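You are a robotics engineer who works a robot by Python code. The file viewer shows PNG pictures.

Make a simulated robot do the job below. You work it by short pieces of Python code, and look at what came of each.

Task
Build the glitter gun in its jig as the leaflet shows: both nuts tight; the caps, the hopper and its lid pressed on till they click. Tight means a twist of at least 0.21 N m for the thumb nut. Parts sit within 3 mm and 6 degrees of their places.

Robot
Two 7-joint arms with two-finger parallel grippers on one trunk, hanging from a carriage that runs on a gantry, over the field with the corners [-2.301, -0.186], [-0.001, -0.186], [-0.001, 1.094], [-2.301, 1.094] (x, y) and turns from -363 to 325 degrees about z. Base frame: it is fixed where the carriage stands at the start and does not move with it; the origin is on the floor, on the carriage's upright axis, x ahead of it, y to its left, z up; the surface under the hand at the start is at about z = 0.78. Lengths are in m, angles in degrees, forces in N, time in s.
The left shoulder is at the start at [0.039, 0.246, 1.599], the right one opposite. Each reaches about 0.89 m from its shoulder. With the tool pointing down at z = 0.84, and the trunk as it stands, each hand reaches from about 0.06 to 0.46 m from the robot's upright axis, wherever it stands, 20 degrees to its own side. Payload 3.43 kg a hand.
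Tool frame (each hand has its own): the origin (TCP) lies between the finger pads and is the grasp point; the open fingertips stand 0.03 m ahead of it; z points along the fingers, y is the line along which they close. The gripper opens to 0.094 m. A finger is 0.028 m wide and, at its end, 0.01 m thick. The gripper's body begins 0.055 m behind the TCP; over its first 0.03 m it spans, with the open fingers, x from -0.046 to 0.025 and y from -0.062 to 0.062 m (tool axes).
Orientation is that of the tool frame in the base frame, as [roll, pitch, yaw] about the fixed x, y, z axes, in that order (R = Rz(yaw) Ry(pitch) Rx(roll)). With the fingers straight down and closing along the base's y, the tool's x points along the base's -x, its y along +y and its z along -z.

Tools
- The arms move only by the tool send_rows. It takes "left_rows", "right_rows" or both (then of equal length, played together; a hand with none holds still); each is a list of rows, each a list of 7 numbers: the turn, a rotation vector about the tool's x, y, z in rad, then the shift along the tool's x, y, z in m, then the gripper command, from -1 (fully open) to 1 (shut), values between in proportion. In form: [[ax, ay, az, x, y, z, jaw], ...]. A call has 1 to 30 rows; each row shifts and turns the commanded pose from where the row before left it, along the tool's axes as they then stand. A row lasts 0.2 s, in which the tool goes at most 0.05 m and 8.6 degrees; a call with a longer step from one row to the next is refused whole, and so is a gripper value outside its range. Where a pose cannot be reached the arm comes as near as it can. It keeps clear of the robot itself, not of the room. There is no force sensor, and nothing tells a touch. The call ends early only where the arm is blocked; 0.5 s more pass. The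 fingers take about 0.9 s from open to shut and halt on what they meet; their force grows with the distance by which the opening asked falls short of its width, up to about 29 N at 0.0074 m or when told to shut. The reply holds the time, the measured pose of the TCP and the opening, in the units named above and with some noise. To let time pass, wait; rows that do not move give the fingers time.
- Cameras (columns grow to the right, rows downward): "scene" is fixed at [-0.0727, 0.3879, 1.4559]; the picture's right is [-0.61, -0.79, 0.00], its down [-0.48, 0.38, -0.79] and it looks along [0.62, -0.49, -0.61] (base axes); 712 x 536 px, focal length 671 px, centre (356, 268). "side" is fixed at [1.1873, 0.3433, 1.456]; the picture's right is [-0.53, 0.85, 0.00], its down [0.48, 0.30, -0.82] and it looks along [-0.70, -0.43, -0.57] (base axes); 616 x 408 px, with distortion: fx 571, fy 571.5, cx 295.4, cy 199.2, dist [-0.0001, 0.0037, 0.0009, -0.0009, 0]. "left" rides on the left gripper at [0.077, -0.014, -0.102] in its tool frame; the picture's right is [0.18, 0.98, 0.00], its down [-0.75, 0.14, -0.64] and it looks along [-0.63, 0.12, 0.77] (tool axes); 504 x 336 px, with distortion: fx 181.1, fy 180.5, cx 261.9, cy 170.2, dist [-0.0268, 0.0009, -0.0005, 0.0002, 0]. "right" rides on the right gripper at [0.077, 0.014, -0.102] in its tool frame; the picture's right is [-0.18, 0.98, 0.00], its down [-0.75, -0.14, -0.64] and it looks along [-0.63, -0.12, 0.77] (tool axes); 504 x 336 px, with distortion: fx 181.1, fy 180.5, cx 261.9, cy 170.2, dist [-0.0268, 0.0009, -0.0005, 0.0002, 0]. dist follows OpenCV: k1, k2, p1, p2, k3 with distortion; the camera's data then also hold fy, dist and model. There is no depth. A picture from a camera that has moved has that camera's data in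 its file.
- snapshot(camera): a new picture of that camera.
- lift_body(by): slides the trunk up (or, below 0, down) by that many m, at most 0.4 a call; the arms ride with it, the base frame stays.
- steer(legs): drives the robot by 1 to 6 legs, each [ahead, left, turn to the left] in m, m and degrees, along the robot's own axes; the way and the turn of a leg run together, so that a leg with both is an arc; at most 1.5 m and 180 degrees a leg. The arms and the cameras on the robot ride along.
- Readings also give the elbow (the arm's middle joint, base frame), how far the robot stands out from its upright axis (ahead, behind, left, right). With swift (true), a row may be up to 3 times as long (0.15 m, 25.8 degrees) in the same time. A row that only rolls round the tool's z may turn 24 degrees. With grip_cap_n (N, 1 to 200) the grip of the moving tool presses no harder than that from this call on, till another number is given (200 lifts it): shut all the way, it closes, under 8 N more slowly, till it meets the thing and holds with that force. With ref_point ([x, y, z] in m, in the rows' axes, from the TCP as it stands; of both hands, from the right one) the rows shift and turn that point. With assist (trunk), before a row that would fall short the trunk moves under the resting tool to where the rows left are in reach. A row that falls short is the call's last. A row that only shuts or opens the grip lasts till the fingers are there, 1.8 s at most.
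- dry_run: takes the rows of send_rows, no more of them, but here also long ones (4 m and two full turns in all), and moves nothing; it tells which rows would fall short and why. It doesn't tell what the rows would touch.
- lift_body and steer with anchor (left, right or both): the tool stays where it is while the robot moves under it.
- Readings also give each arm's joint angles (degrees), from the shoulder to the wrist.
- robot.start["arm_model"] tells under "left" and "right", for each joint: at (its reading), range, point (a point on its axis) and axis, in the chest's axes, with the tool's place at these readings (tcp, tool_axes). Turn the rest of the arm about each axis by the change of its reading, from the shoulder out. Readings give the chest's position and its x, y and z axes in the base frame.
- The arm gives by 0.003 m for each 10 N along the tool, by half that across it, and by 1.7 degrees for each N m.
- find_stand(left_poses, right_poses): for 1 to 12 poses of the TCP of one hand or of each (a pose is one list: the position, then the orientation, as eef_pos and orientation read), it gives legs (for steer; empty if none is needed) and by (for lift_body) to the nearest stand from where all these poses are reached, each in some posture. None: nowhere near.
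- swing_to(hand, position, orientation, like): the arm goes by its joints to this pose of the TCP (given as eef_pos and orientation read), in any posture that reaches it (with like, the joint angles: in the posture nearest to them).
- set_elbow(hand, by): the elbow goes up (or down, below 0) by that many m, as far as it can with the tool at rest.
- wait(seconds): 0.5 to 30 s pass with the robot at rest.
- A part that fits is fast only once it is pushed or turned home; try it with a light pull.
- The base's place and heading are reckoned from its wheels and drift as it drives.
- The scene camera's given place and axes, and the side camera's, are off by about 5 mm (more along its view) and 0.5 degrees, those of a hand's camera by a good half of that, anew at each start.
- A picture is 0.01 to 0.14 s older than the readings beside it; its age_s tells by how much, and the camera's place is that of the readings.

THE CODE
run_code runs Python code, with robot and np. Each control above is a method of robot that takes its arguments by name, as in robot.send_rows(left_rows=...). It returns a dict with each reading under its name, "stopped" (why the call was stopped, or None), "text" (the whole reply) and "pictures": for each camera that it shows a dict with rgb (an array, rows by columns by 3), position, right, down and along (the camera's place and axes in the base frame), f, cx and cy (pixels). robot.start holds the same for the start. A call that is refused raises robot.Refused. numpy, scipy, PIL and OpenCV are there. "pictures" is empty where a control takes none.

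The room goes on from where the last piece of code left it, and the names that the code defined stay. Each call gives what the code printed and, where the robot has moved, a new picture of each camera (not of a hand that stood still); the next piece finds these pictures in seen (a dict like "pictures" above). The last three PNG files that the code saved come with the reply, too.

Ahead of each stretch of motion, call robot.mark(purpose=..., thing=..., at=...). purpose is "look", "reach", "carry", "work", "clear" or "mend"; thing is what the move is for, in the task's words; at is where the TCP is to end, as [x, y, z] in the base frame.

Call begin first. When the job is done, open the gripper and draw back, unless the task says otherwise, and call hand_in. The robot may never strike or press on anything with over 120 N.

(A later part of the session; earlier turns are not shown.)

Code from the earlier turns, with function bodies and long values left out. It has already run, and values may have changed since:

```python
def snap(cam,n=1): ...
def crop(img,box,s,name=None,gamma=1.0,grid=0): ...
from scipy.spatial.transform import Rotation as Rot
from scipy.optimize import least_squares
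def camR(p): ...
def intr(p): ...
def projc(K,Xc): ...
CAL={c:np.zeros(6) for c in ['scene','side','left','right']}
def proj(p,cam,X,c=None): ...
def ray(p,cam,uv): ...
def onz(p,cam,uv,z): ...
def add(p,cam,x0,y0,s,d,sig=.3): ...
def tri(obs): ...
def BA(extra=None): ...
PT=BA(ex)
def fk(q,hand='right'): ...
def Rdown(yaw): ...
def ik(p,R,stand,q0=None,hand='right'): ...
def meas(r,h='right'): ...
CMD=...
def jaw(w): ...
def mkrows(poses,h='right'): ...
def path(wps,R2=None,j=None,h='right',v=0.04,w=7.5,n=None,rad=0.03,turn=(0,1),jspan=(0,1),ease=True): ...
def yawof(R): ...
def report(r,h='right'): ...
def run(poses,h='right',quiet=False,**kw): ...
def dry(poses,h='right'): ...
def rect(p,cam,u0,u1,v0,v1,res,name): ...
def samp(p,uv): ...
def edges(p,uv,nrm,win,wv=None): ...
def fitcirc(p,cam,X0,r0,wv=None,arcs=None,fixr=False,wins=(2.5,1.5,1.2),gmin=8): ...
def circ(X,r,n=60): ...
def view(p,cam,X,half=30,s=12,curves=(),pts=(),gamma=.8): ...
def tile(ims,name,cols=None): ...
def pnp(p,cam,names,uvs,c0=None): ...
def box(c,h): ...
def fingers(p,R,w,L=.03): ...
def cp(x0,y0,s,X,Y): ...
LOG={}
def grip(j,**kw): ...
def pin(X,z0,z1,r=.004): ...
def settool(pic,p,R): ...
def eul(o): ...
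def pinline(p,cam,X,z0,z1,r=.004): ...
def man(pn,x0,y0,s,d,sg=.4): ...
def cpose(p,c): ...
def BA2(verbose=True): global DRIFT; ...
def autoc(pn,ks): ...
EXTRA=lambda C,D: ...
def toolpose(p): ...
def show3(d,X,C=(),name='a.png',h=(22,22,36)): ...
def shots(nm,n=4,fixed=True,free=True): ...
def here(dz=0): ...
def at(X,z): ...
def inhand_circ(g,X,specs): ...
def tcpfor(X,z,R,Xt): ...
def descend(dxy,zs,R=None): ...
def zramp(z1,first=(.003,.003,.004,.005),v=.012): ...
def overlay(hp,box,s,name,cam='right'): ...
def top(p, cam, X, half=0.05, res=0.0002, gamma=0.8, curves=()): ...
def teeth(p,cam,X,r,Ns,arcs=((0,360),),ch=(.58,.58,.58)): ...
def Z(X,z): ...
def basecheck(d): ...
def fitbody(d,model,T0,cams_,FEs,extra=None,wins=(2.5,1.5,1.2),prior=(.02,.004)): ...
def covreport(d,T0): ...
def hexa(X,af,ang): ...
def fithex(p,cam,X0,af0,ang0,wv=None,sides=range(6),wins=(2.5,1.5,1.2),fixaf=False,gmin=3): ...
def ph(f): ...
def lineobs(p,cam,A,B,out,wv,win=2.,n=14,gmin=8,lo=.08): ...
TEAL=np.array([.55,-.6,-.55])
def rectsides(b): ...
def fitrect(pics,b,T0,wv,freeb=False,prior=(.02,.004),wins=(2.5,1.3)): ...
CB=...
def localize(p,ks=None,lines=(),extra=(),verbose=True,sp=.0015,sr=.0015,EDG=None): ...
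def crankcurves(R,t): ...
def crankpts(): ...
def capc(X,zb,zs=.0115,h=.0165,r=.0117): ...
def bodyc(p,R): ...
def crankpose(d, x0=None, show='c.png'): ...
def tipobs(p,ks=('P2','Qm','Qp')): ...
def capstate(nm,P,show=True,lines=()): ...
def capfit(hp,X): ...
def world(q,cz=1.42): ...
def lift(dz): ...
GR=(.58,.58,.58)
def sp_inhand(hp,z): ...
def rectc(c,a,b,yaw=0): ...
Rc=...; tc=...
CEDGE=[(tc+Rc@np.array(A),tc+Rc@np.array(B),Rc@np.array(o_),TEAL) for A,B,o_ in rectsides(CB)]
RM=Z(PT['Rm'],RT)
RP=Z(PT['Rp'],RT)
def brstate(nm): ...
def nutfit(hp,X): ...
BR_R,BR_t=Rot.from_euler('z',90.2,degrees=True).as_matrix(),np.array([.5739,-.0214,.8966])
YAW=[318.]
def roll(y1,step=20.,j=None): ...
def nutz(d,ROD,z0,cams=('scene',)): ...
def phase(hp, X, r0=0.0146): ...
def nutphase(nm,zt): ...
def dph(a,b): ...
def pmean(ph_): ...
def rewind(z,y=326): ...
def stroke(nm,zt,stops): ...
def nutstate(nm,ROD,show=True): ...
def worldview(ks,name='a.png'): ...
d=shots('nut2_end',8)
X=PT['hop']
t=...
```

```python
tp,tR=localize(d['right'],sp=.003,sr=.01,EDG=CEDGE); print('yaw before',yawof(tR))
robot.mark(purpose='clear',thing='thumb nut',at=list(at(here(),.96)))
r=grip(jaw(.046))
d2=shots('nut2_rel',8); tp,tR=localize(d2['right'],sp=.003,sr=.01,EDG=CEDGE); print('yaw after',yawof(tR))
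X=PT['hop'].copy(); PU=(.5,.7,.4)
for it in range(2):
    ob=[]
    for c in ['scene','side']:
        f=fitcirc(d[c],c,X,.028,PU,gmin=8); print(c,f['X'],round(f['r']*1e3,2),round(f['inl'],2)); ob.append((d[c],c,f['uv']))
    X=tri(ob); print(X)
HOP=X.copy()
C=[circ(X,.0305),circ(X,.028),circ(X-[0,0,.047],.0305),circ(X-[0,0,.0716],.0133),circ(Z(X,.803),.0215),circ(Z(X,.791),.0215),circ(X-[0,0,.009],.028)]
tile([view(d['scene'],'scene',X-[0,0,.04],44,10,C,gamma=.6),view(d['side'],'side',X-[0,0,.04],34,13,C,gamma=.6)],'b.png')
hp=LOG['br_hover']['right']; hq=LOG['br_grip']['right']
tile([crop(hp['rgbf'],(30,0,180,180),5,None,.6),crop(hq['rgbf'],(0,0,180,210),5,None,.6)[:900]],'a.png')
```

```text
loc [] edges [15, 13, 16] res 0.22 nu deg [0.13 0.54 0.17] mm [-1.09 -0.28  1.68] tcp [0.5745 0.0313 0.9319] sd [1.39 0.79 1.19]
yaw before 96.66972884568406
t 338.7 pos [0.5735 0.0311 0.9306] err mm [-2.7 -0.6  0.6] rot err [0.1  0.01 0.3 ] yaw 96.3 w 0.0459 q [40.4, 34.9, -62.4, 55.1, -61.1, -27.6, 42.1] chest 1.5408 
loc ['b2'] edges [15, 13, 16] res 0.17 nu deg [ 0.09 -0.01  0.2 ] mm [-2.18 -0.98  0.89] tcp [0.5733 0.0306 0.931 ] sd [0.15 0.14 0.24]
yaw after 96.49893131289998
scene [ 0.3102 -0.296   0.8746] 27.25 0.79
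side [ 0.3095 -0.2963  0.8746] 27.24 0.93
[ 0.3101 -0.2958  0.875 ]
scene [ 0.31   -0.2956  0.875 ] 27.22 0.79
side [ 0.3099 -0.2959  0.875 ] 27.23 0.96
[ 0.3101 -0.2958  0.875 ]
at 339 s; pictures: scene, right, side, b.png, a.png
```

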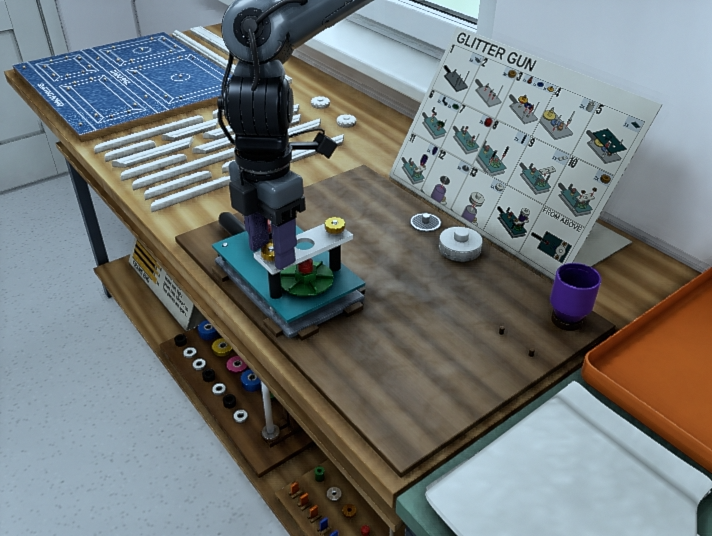

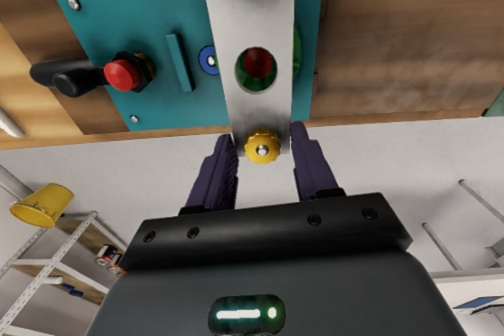

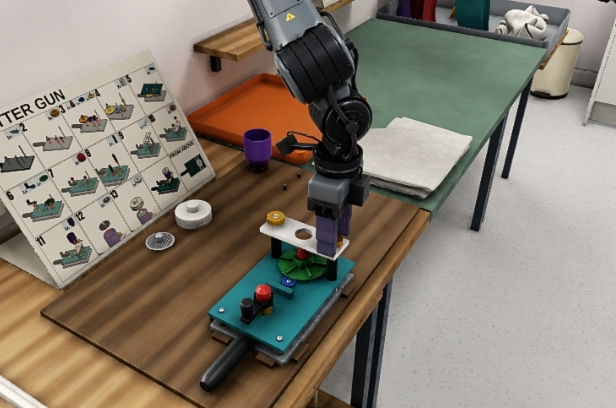

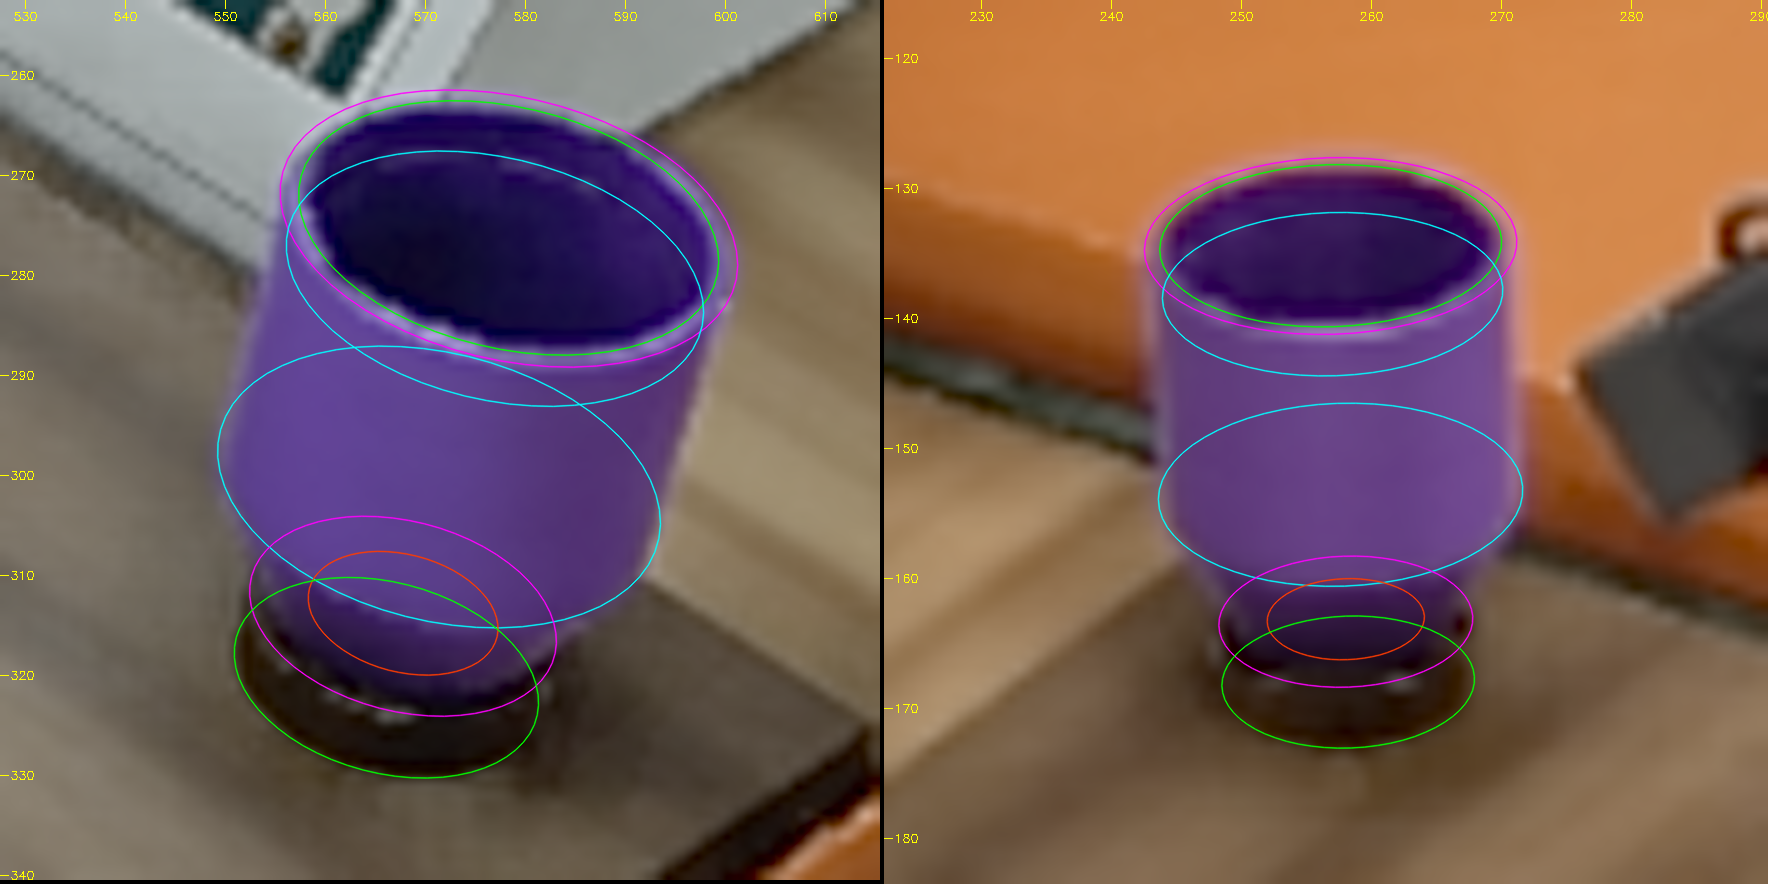

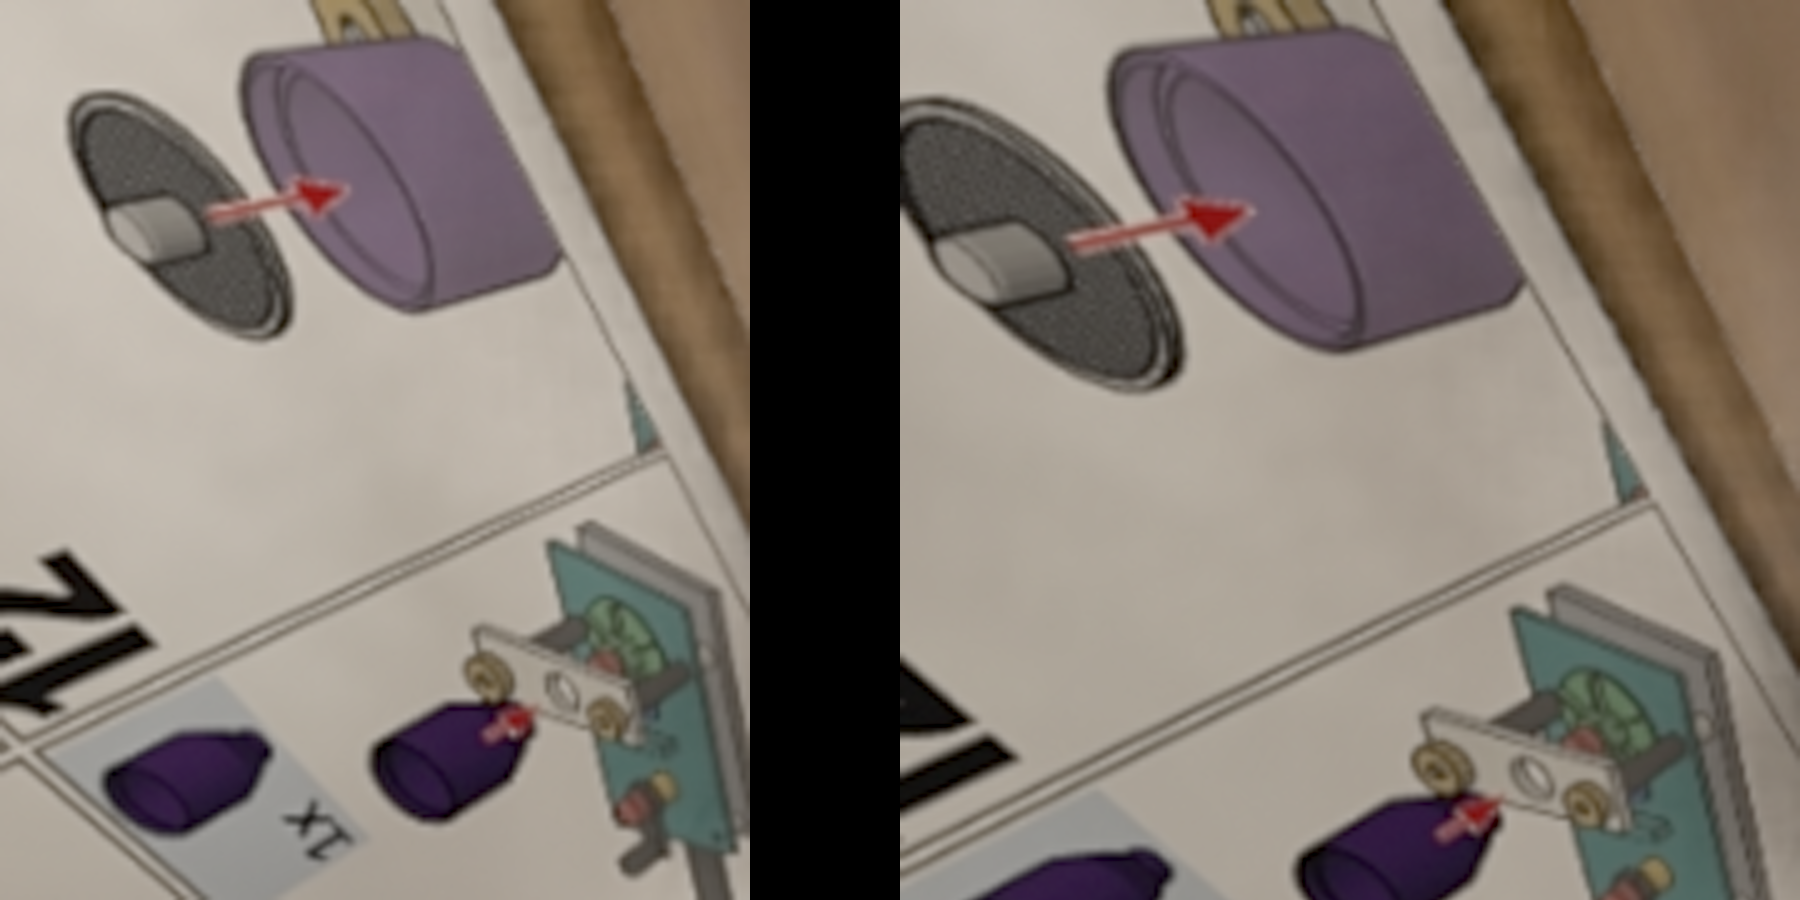

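```python
X=HOP; R=Rdown(90); YAW[0]=90
ps=path([at(here(),.97),at(X,.955),at(X,.874)],R,jaw(.080),rad=.035,jspan=(.1,.6)); print(len(ps)); dry(ps)
robot.mark(purpose='reach',thing='hopper',at=list(at(X,.874)))
r=run(ps); print(r['right_elbow'])
d=shots('hop_pre',8); hp=d['right']; tp,tR=toolpose(hp)
for dz in [0,-.001]:
    f=fitcirc(hp,'right',X+[0,0,dz],.0273,PU,gmin=5,wins=(3.5,2,1.3)); print(f['X'],round(f['r']*1e3,2),round(f['inl'],2),(tR.T@(f['X']-tp)*1e3).round(2))
show3(d,X-[0,0,.02],[circ(X,.0302),circ(f['X'],f['r'])],h=(48,48,58))
nutz(d,RP,.910,('scene','side')); nutz(d,RM,.910,('scene','side'))
Rc2,tc2,_=fitrect([(d[c],c) for c in ['scene','side']],CB,(Rc,tc),TEAL,prior=(.003,.002))
fs=[fitcirc(d[c],c,BR_t,.014,GR) for c in ['scene','side']]; print([(f['X'],f['r'],f['inl']) for f in fs]); print(tri([(d[c],c,f['uv']) for c,f in zip(['scene','side'],fs)]))
tile([view(d[c],c,np.array([.61,-.021,.865]),85,5) for c in ['scene','side']],'b.png')
```

```text
17
every row is in reach
t 342.6 pos [ 0.3096 -0.2969  0.8744] err mm [-0.5 -1.1  0.4] rot err [0.2 0.  0.4] yaw 90.4 w 0.0795 q [-9.3, 67.3, -73.6, 101.4, -6.7, -33.5, 42.5] chest 1.5399 
[0.4028, -0.4495, 1.3814]
[ 0.3093 -0.2943  0.875 ] 27.24 0.85 [-1.74  0.67 -0.86]
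[ 0.3094 -0.2935  0.874 ] 27.51 0.85 [-2.55  0.54  0.14]
   scene nut top z 0.9106 r 14.4 inl 0.64
   side nut top z 0.9104 r 15.3 inl 0.68
   scene nut top z 0.9101 r 14.3 inl 0.86
   side nut top z 0.9098 r 14.8 inl 0.88
rect n 93 med res 0.28 t [ 0.5744 -0.0207  0.8286] rot [ 0.01  0.02 -0.47] [-0.055   0.1652 -0.068   0.0683]
[(array([ 0.5742, -0.0206,  0.8966]), np.float64(0.01416960476708439), np.float64(1.0)), (array([ 0.5747, -0.0212,  0.8966]), np.float64(0.014145955607234922), np.float64(1.0))]
[ 0.5746 -0.0211  0.8964]
at 343 s; pictures: scene, right, side, a.png, b.png
```

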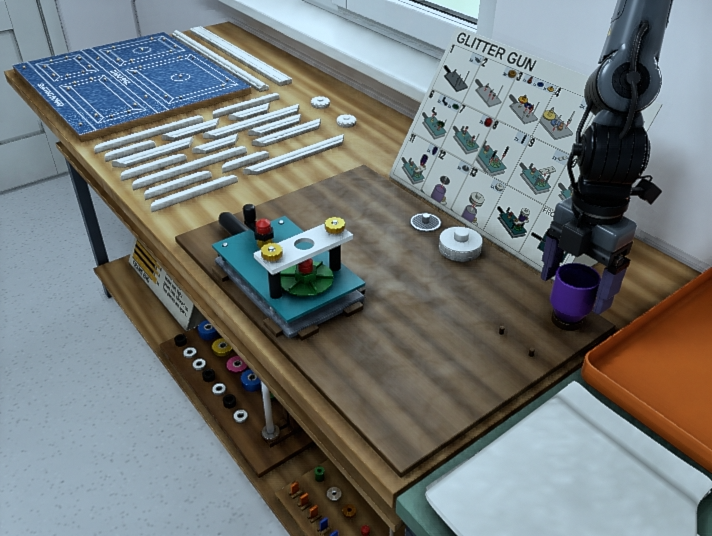

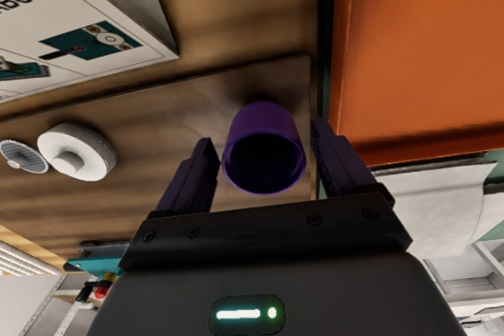

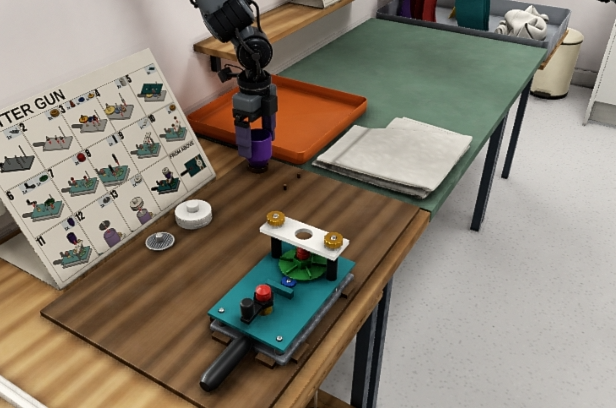

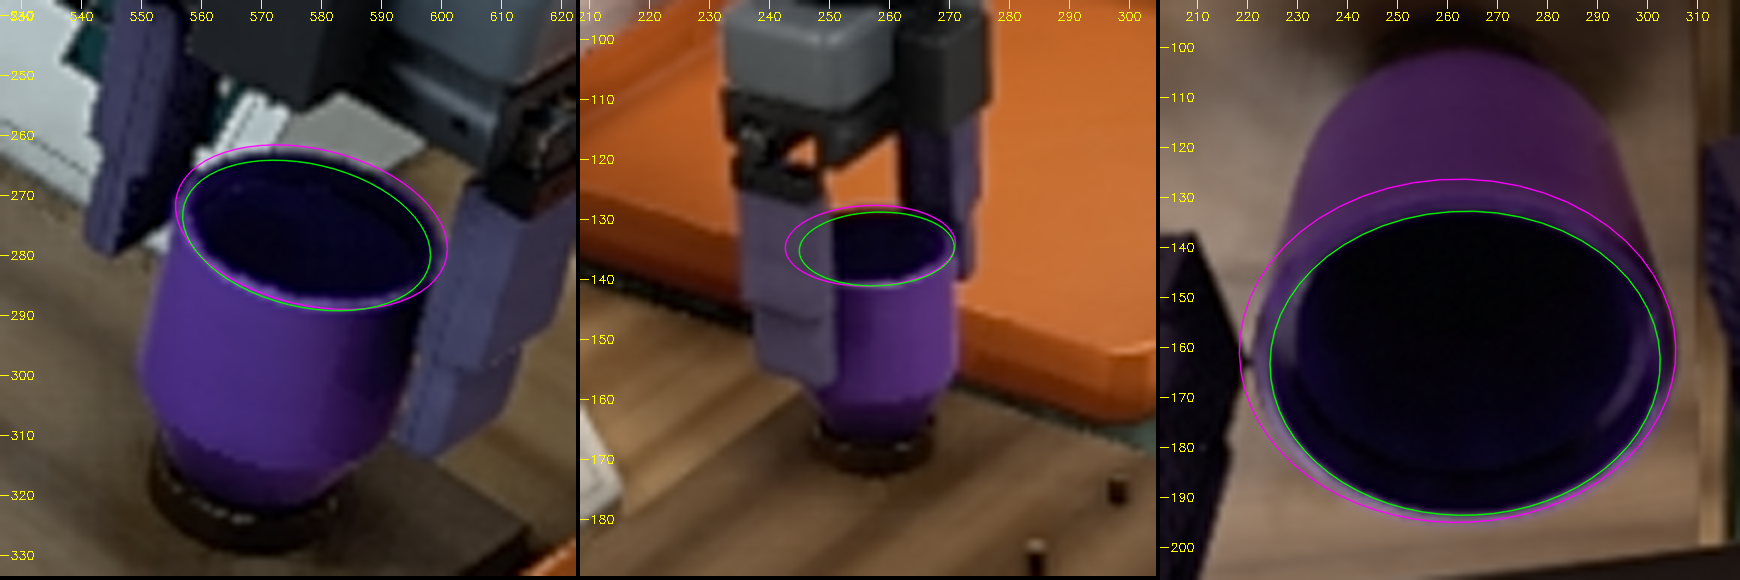

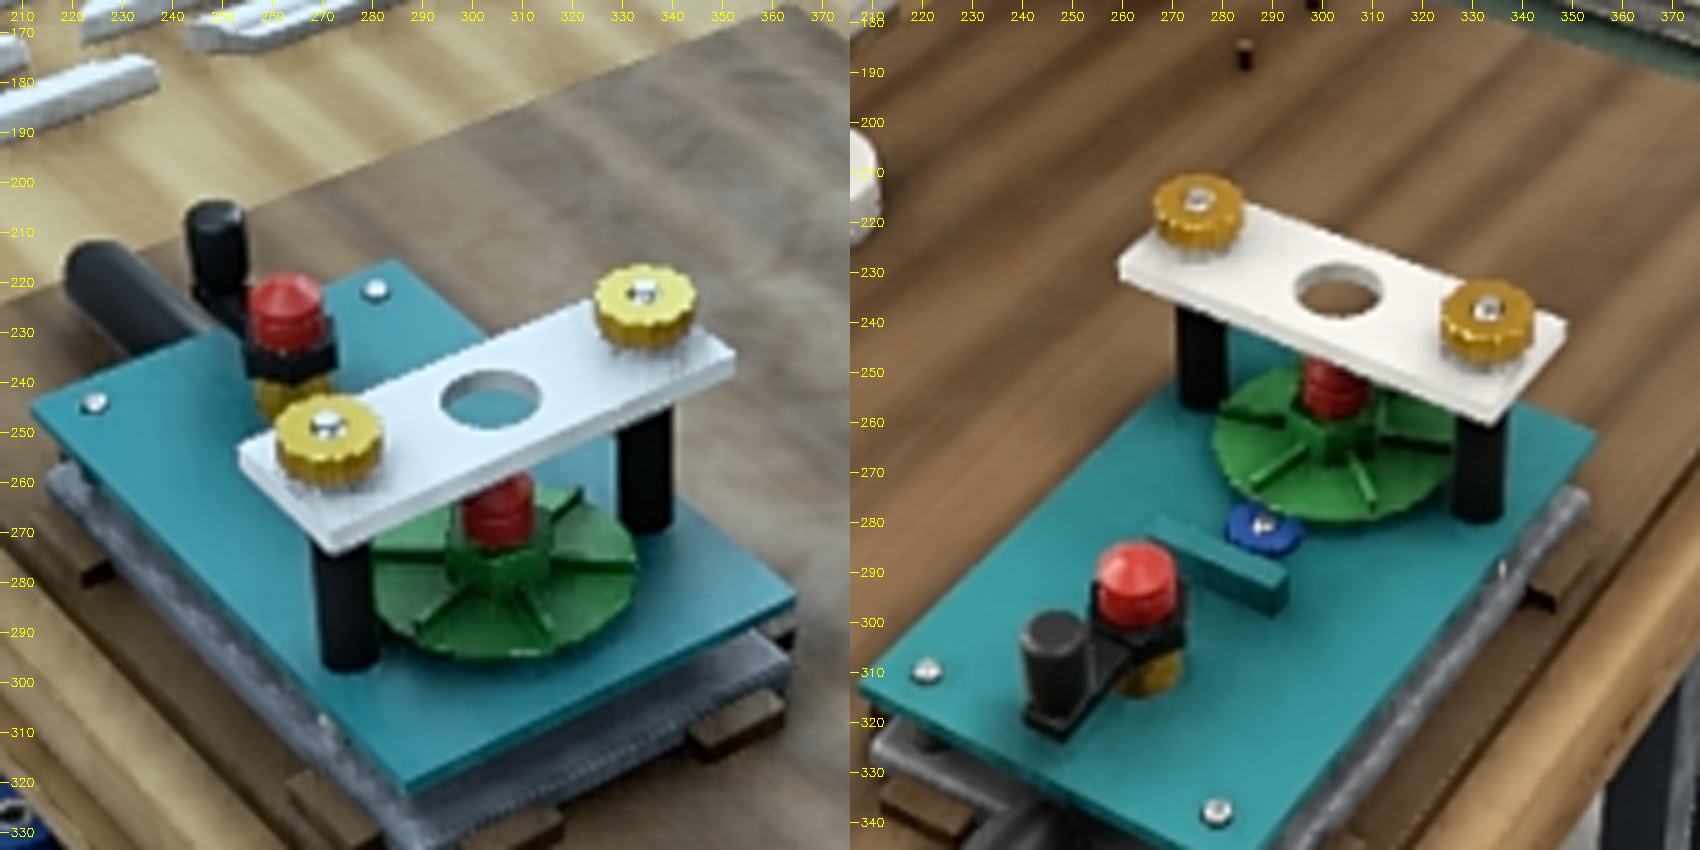

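```python
Rc,tc=Rc2,tc2
CEDGE=[(tc+Rc@np.array(A),tc+Rc@np.array(B),Rc@np.array(o_),TEAL) for A,B,o_ in rectsides(CB)]
BR_t=np.array([.5745,-.0210,.8965]); PT['b2']=BR_t.copy()
r=grip(1.0)
d=shots('hop_grip',8); hp=d['right']; tp,tR=toolpose(hp)
f=fitcirc(hp,'right',X,.0273,PU,gmin=5,wins=(3.5,2,1.3)); print(round(f['r']*1e3,2),round(f['inl'],2),(tR.T@(f['X']-tp)*1e3).round(2))
Xt=np.array([-.0017,0,-.0008]); HS=.084
T=tcpfor(BR_t,.9855,R,Xt)+[.0008,0,0]
ps=path([at(here(),.93),[.46,-.11,1.01],at(T,1.018),T],R,rad=.035); print(len(ps)); dry(ps)
robot.mark(purpose='carry',thing='hopper',at=list(T))
r=run(ps)
def hopstate(nm,z0=None):
    d=shots(nm,8); hp=d['right']; p_,R_=meas(d['r']); tp,tR=toolpose(hp)
    if z0 is not None: settool(hp,at(tp,z0),tR)
    tp,tR=localize(hp,sp=.003,ks=[],EDG=CEDGE); W=tp+tR@Xt
    f=fitcirc(hp,'right',W,.0273,PU,gmin=5,wins=(3,2,1.3))
    if f: print('  in hand r %.2f inl %.2f'%(f['r']*1e3,f['inl']),(tR.T@(f['X']-tp)*1e3).round(2))
    ob=[]
    for c in ['scene','side']:
        g=fitcirc(d[c],c,W,.0272,PU,gmin=8,fixr=True)
        if g: print('  ',c,((g['X']-W)*1e3).round(2),round(g['inl'],2)); ob.append((d[c],c,g['uv']))
    if len(ob)==2: print('   fixed rim',tri(ob))
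    print(nm,'rim',W,'off',((BR_t-W)[:2]*1e3).round(2),'give %.1f'%((tp[2]-here()[2])*1e3))
    a=tR[:,2]; C=[circ(W,.030),circ(BR_t,.0141),circ(W+a*.047,.030),circ(W+a*HS,.0133),circ(W+a*.072,.0133)]
    show3(d,W+a*.045,C,h=(41,41,58)); return d,W
d,W=hopstate('hop_over')
tile([view(d[c],c,BR_t+[0,0,.008],22,19,[circ(BR_t,.0141),circ(W-[0,0,HS],.0133)],gamma=.6) for c in ['scene','side']],'b.png')
```

```text
t 343.8 pos [ 0.3095 -0.2966  0.8747] err mm [-0.6 -0.8  0.7] rot err [0.2 0.  0.4] yaw 90.4 w 0.0585 q [-9.4, 67.4, -73.6, 101.5, -6.7, -33.6, 42.5] chest 1.5398 
27.52 0.69 [ 0.25  0.23 -0.8 ]
16
every row is in reach
t 347.5 pos [ 0.5728 -0.023   0.9868] err mm [-2.5 -0.3  1.3] rot err [0.2 0.  0.4] yaw 90.4 w 0.0585 q [35.5, 47.9, -56.3, 75.3, -68.7, -28.8, 56.1] chest 1.5399 
loc [] edges [20, 16, 6, 18] res 0.26 nu deg [-0.01  0.   -0.03] mm [-1.68  0.48 -0.39] tcp [ 0.573  -0.0223  0.9854] sd [0.3  0.34 0.31]
  in hand r 28.45 inl 0.53 [-0.76  0.46 -0.8 ]
   scene [-1.21 -2.1   0.  ] 0.38
   side [ 0.   -2.85  0.  ] 0.4
   fixed rim [ 0.5726 -0.0235  0.9858]
hop_over rim [ 0.573  -0.0206  0.9862] off [ 1.51 -0.4 ] give -0.1
at 347 s; pictures: scene, right, side, a.png, b.png
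```

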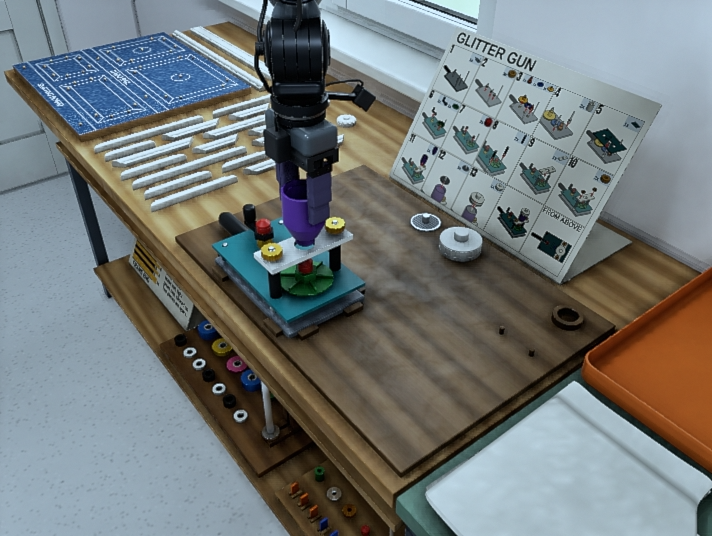

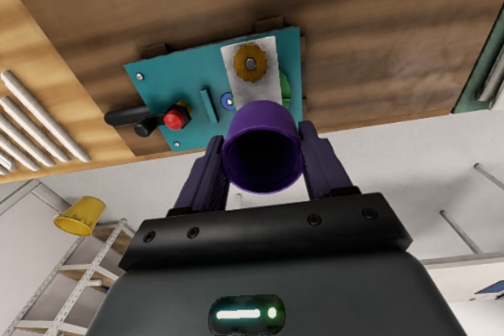

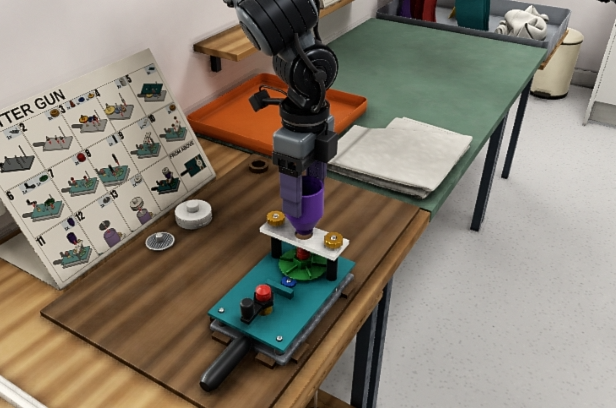

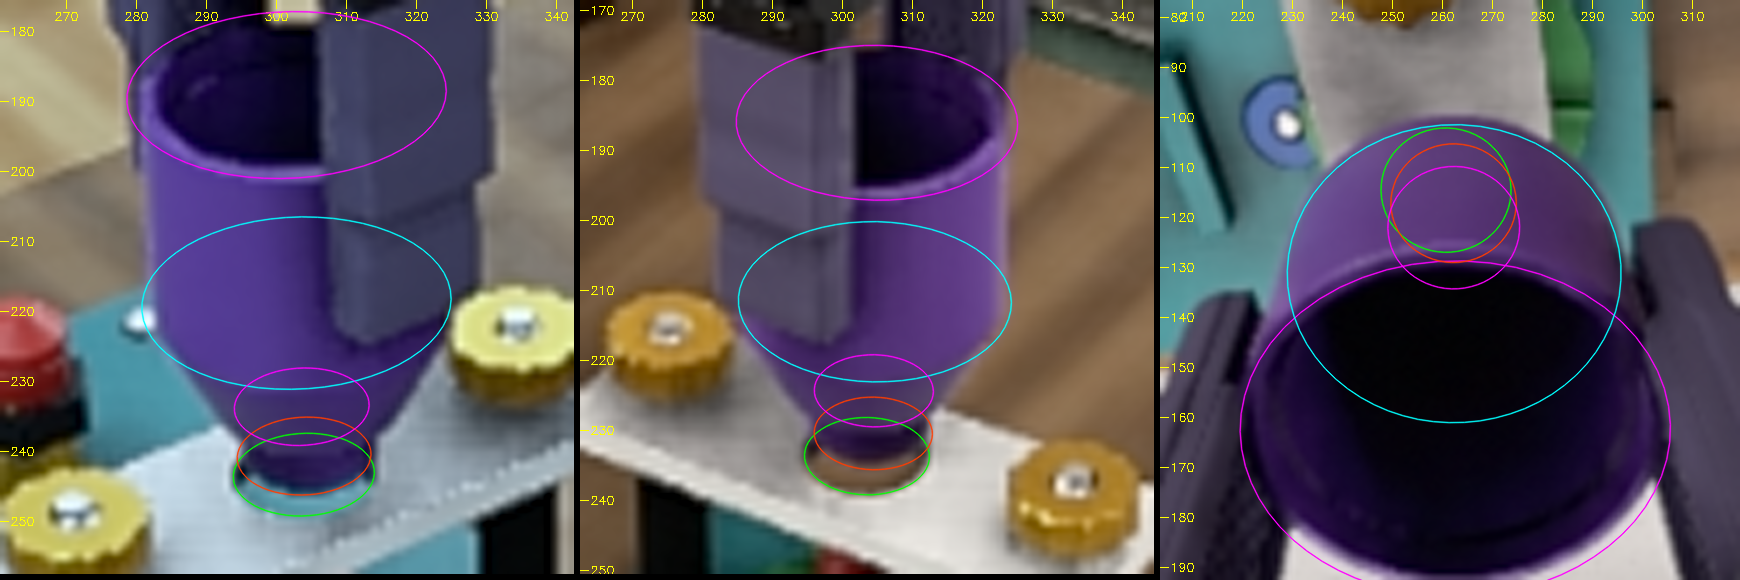

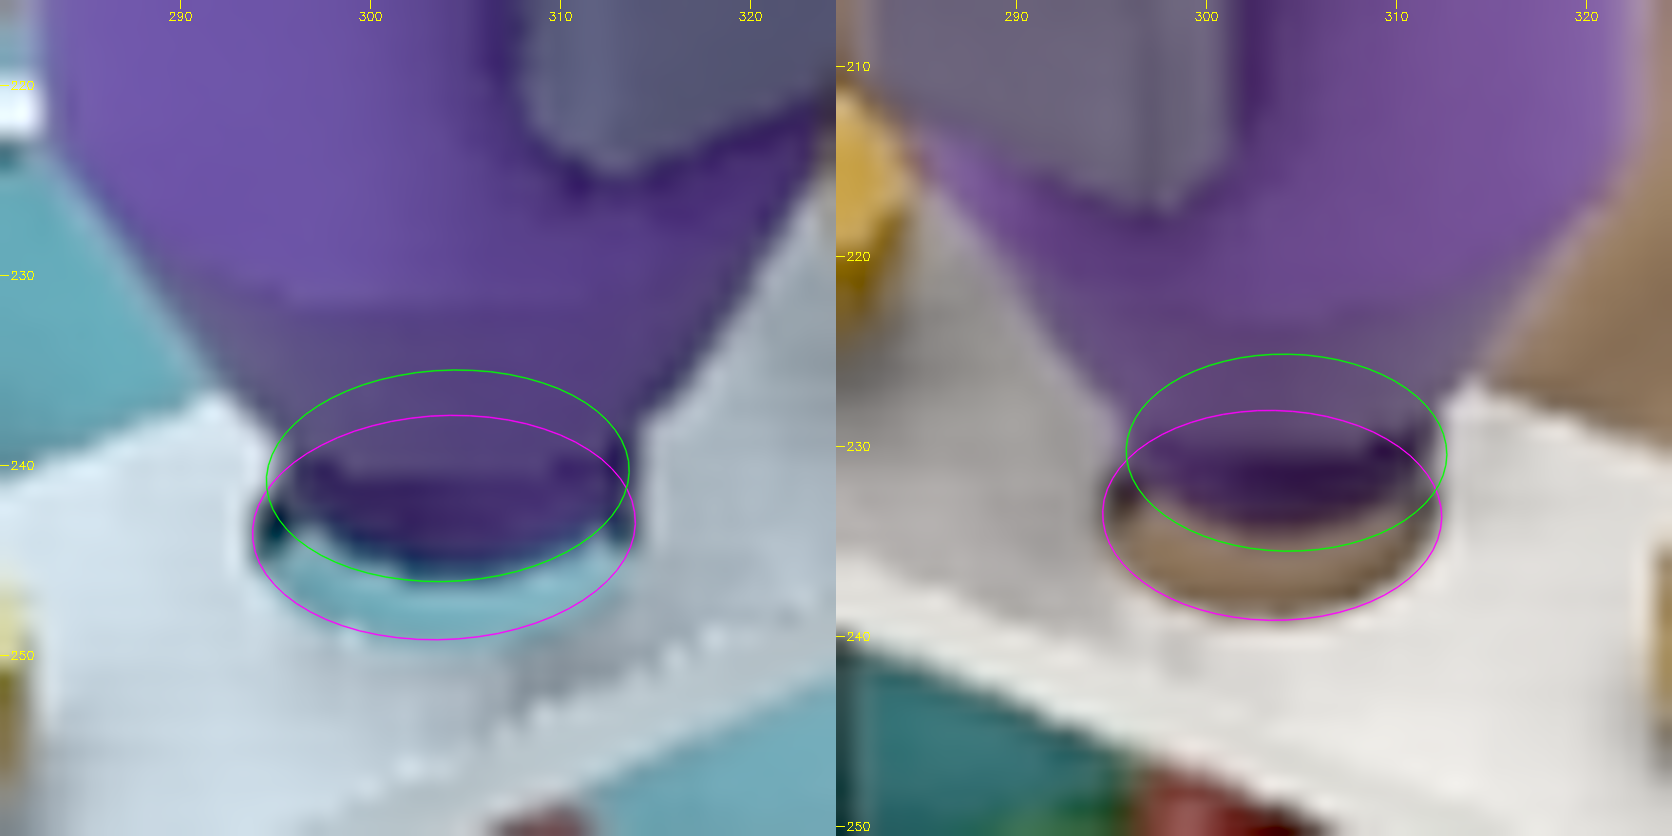

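```python
def revpts(p,cam,R_,t,segs,rings):
    # outline points (body frame, z up) of a body of revolution: side lines of segments and arcs of rings
    Cb=R_.T@(cpose(p,CAL[cam])[1]-t); out=[]
    for i,((r0,h0),(r1,h1),n) in enumerate(segs):
        nr,nh=h0-h1,r1-r0; L=np.hypot(nr,nh); nr/=L; nh/=L
        for s in np.linspace(.12,.88,n):
            r,h=r0+(r1-r0)*s,h0+(h1-h0)*s; rho=np.hypot(*Cb[:2]); c=(r-nh*(Cb[2]-h)/nr)/rho
            if abs(c)<.98:
                for sg in(-1,1):
                    a=np.arctan2(Cb[1],Cb[0])+sg*np.arccos(c); u=np.array([np.cos(a),np.sin(a),0])
                    out.append((('s',i,s),u,(r1-r0)*u+[0,0,h1-h0],nr*u+[0,0,nh]))
    a0=np.arctan2(Cb[1],Cb[0])
    for i,(r,h,arc,sgn,cams_) in enumerate(rings):
        if cam in cams_:
            for a in a0+np.radians(np.arange(-arc,arc+.1,8)):
                u=np.array([np.cos(a),np.sin(a),0]); out.append((('r',i,0),u,np.array([-u[1],u[0],0]),sgn*u))
    return out
def revfit(pics,R0,t0,prof,par0,free,wv,wins=(3,1.8,1.2),prior=(.05,.005),gmin=5,show=None):
    x=np.r_[np.zeros(5),np.zeros(len(free))]
    def un(x):
        par=dict(par0); 
        for k,v in zip(free,x[5:]): par[k]=par0[k]+v
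        return Rot.from_rotvec([x[0],x[1],0]).as_matrix()@R0,t0+x[2:5],par
    def pt(key,u,segs,rings):
        if key[0]=='s': (r0,h0),(r1,h1),_=segs[key[1]]; s=key[2]; return u*(r0+(r1-r0)*s)+[0,0,h0+(h1-h0)*s]
        return u*rings[key[1]][0]+[0,0,rings[key[1]][1]]
    for win in wins:
        R_,t,par=un(x); segs,rings=prof(par); ob=[]
        for p,cam in pics:
            P=revpts(p,cam,R_,t,segs,rings); B=np.array([pt(k,u,segs,rings) for k,u,_,_ in P]); Wd=t+B@R_.T
            uv=proj(p,cam,Wd); tt=proj(p,cam,Wd+1e-3*np.array([q[2] for q in P])@R_.T)-uv; nn=np.c_[tt[:,1],-tt[:,0]]; nn/=np.linalg.norm(nn,axis=1)[:,None]
            nn*=np.sign(((proj(p,cam,Wd+1e-4*np.array([q[3] for q in P])@R_.T)-uv)*nn).sum(1))[:,None]
            e,g,ok=edges(p,uv,nn,win,wv); ok&=g>gmin
            ob.append((p,cam,[P[i] for i in np.where(ok)[0]],e[ok],nn[ok]))
        def fn(x):
            R_,t,par=un(x); segs,rings=prof(par); r=[]
            for p,cam,P,e,nn in ob:
                if len(P): r.append(((proj(p,cam,t+np.array([pt(k,u,segs,rings) for k,u,_,_ in P])@R_.T)-e)*nn).sum(1)/.25)
            return np.concatenate(r+[x[:2]/prior[0],x[2:5]/prior[1],x[5:]/.002])
        s=least_squares(fn,x,loss='cauchy',x_scale=.001); x=s.x
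    R_,t,par=un(x); sd=np.sqrt(np.diag(np.linalg.inv(s.jac.T@s.jac)))
    print('rev n',[len(o[2]) for o in ob],'res %.2f'%np.median(abs(s.fun)),'t',t,'tilt deg',np.degrees(Rot.from_matrix(R_).as_rotvec()[:2]).round(2),'sd',np.degrees(sd[:2]).round(2),(sd[2:5]*1e3).round(2),{k:round(par[k]*1e3,2) for k in free})
    if show:
        segs,rings=prof(par); C=[circ(np.zeros(3),r)@R_.T+t+R_[:,2]*h for r,h in [s_[0] for s_ in segs]+[segs[-1][1]]]
        tile([view(p,cam,t+R_[:,2]*segs[-1][1][1]/2,48,6,C,pts=e,gamma=.7) for p,cam,P,e,nn in ob],show)
    return R_,t,par
HP={'r':.0295,'h1':-.047,'rs':.0128,'h2':-.075,'h3':-.083}
def hprof(q): return [((q['r'],0),(q['r'],q['h1']),14),((q['r'],q['h1']),(q['rs'],q['h2']),10),((q['rs'],q['h2']),(q['rs'],q['h3']),3)],[(q['rs'],q['h3'],56,1,('scene','side')),(q['r'],q['h1'],48,1,('right',))]
PW=(-.5,1.,-.6)
d0=LOG['nut2_end']
_=revfit([(d0[c],c) for c in ['scene','side']],np.eye(3),HOP,lambda q:(hprof(q)[0][:2],[]),HP,['r','h1'],PW,prior=(.05,.001),show='b.png')
Rh,th,par=revfit([(d[c],c) for c in ['scene','side','right']],Rot.from_rotvec([.02,0,0]).as_matrix(),np.array([.5728,-.0228,.9862]),hprof,HP,['r','h1','rs','h2','h3'],PW,prior=(.05,.001),show='a.png')
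print('spout',th+Rh[:,2]*par['h3'])
```

```text
rev n [47, 43] res 0.45 t [ 0.3097 -0.2953  0.868 ] tilt deg [-0.76 -0.23] sd [0.56 0.37] [0.21 0.31 0.75] {'r': np.float64(30.29), 'h1': np.float64(-40.67)}
rev n [52, 45, 31] res 0.57 t [ 0.5732 -0.0226  0.9863] tilt deg [1.31 0.46] sd [0.3  0.26] [0.21 0.19 0.88] {'r': np.float64(29.51), 'h1': np.float64(-48.04), 'rs': np.float64(15.3), 'h2': np.float64(-74.69), 'h3': np.float64(-81.14)}
spout [ 0.5725 -0.0208  0.9052]
at 347 s; pictures: b.png, a.png
```

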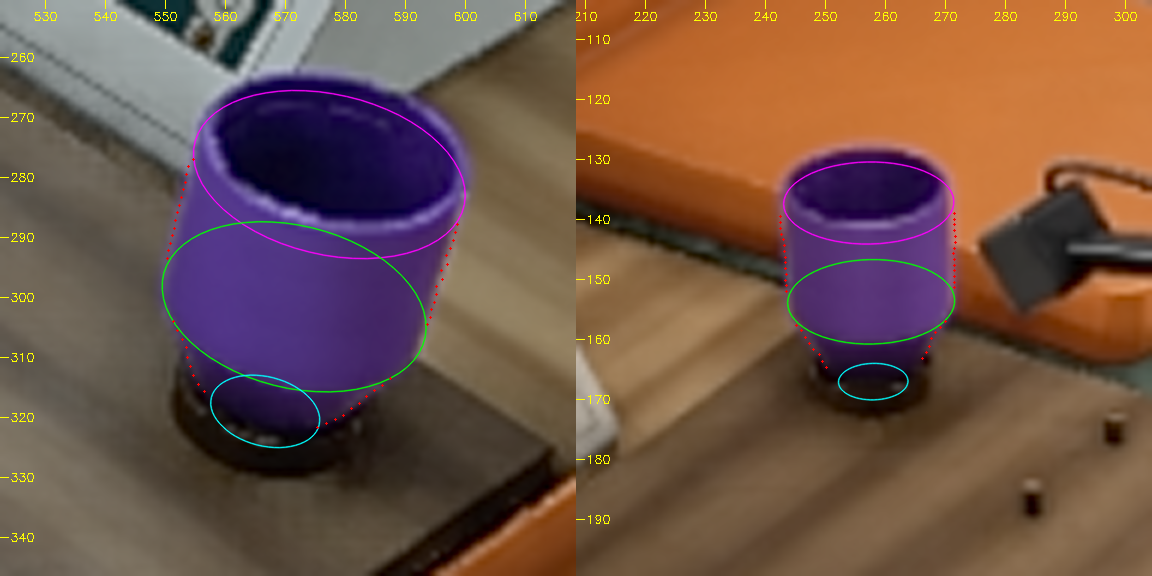

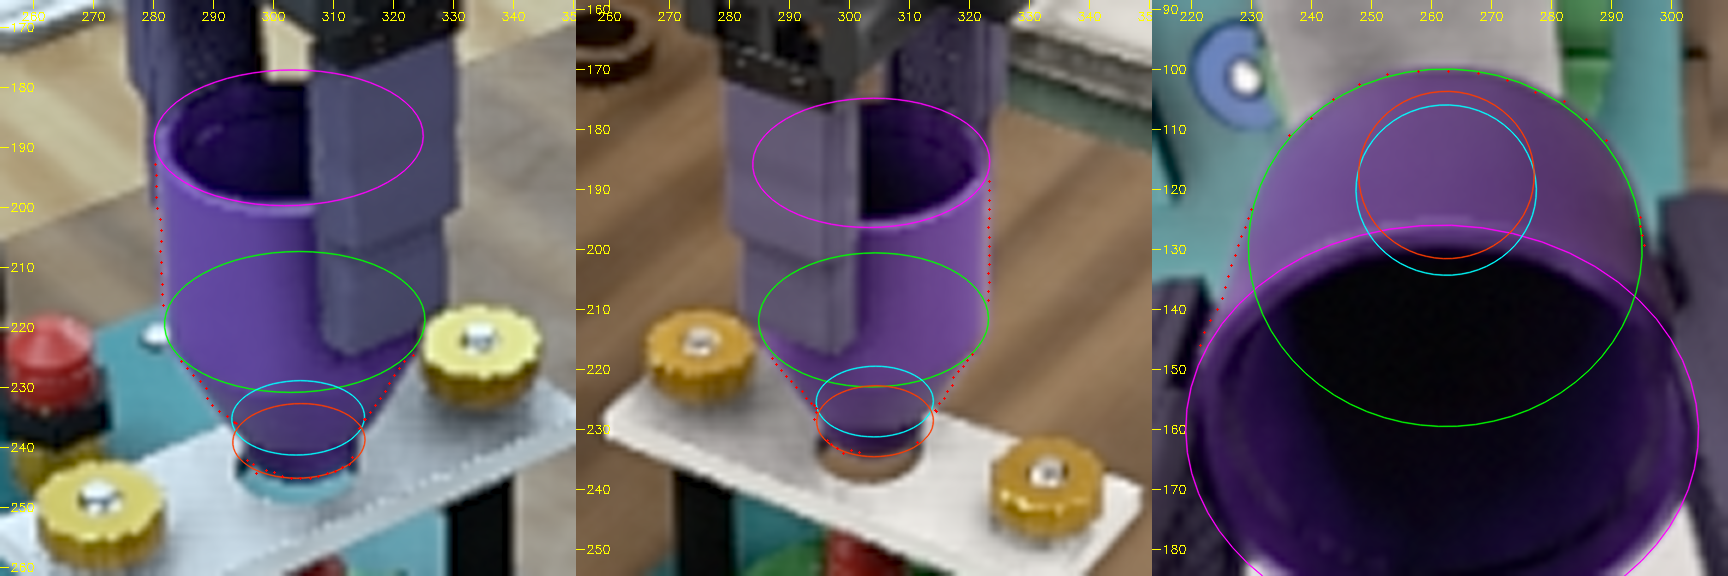

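```python
HP={'r':.0296,'h1':-.048,'rc':.0153,'h2':-.0747,'rs':.013,'h3':-.084}
def hprof(q): return [((q['r'],0),(q['r'],q['h1']),14),((q['r'],q['h1']),(q['rc'],q['h2']),10),((q['rs'],q['h2']-.003),(q['rs'],q['h3']),3)],[(q['rs'],q['h3'],64,1,('scene','side')),(q['r'],q['h1'],48,1,('right',))]
p_,R_,j_=CMD['right']; S=p_+[0,0,-.083]; Q=Rot.from_euler('x',-1.4,degrees=True).as_matrix()
p2=S+Q@(p_-S)+[.0014,-.0002,-.003]
robot.mark(purpose='carry',thing='hopper',at=list(at(p2,.971)))
r=run(path([p2],Q@R_,n=3))
def hopstate(nm,t0,Rh0,z0=None,free=('rs','h3')):
    d=shots(nm,8); hp=d['right']; tp,tR=toolpose(hp)
    if z0 is not None: settool(hp,at(tp,z0),tR)
    tp,tR=localize(hp,sp=.003,ks=[],EDG=CEDGE)
    Rh,th,par=revfit([(d[c],c) for c in ['scene','side','right']],Rh0,t0,hprof,HP,list(free),PW,prior=(.05,.003),show='a.png')
    sp_=th+Rh[:,2]*par['h3']; print('spout',sp_,'off',((BR_t-sp_)[:2]*1e3).round(2),'rim in tool',(tR.T@(th-tp)*1e3).round(2),'give %.1f'%((tp[2]-here()[2])*1e3))
    tile([view(d[c],c,BR_t+[0,0,.008],22,19,[circ(BR_t,.0141),circ(sp_,par['rs'])],gamma=.6) for c in ['scene','side']],'b.png')
    return d,Rh,th
d,Rh,th=hopstate('hop_over2',np.array([.5745,-.0208,.9833]),np.eye(3))
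```

```text
t 348.5 pos [ 0.5727 -0.0203  0.9818] err mm [-4.   0.6 -0.7] rot err [ 0.  -0.1  0.4] yaw 90.4 w 0.0585 q [36.6, 46.5, -57.0, 73.1, -70.0, -29.7, 56.2] chest 1.5399 
loc [] edges [20, 15, 5, 17] res 0.27 nu deg [-0.02  0.01 -0.27] mm [-1.43 -0.07  0.2 ] tcp [ 0.5743 -0.0208  0.9825] sd [0.3  0.33 0.32]
rev n [57, 41, 31] res 0.63 t [ 0.5745 -0.0208  0.9844] tilt deg [-1.07  0.44] sd [0.24 0.25] [0.2  0.18 0.2 ] {'rs': np.float64(11.77), 'h3': np.float64(-84.34)}
spout [ 0.5738 -0.0223  0.9001] off [0.65 1.35] rim in tool [ 0.03 -0.23 -1.88] give 0.0
at 348 s; pictures: scene, side, a.png, b.png
```

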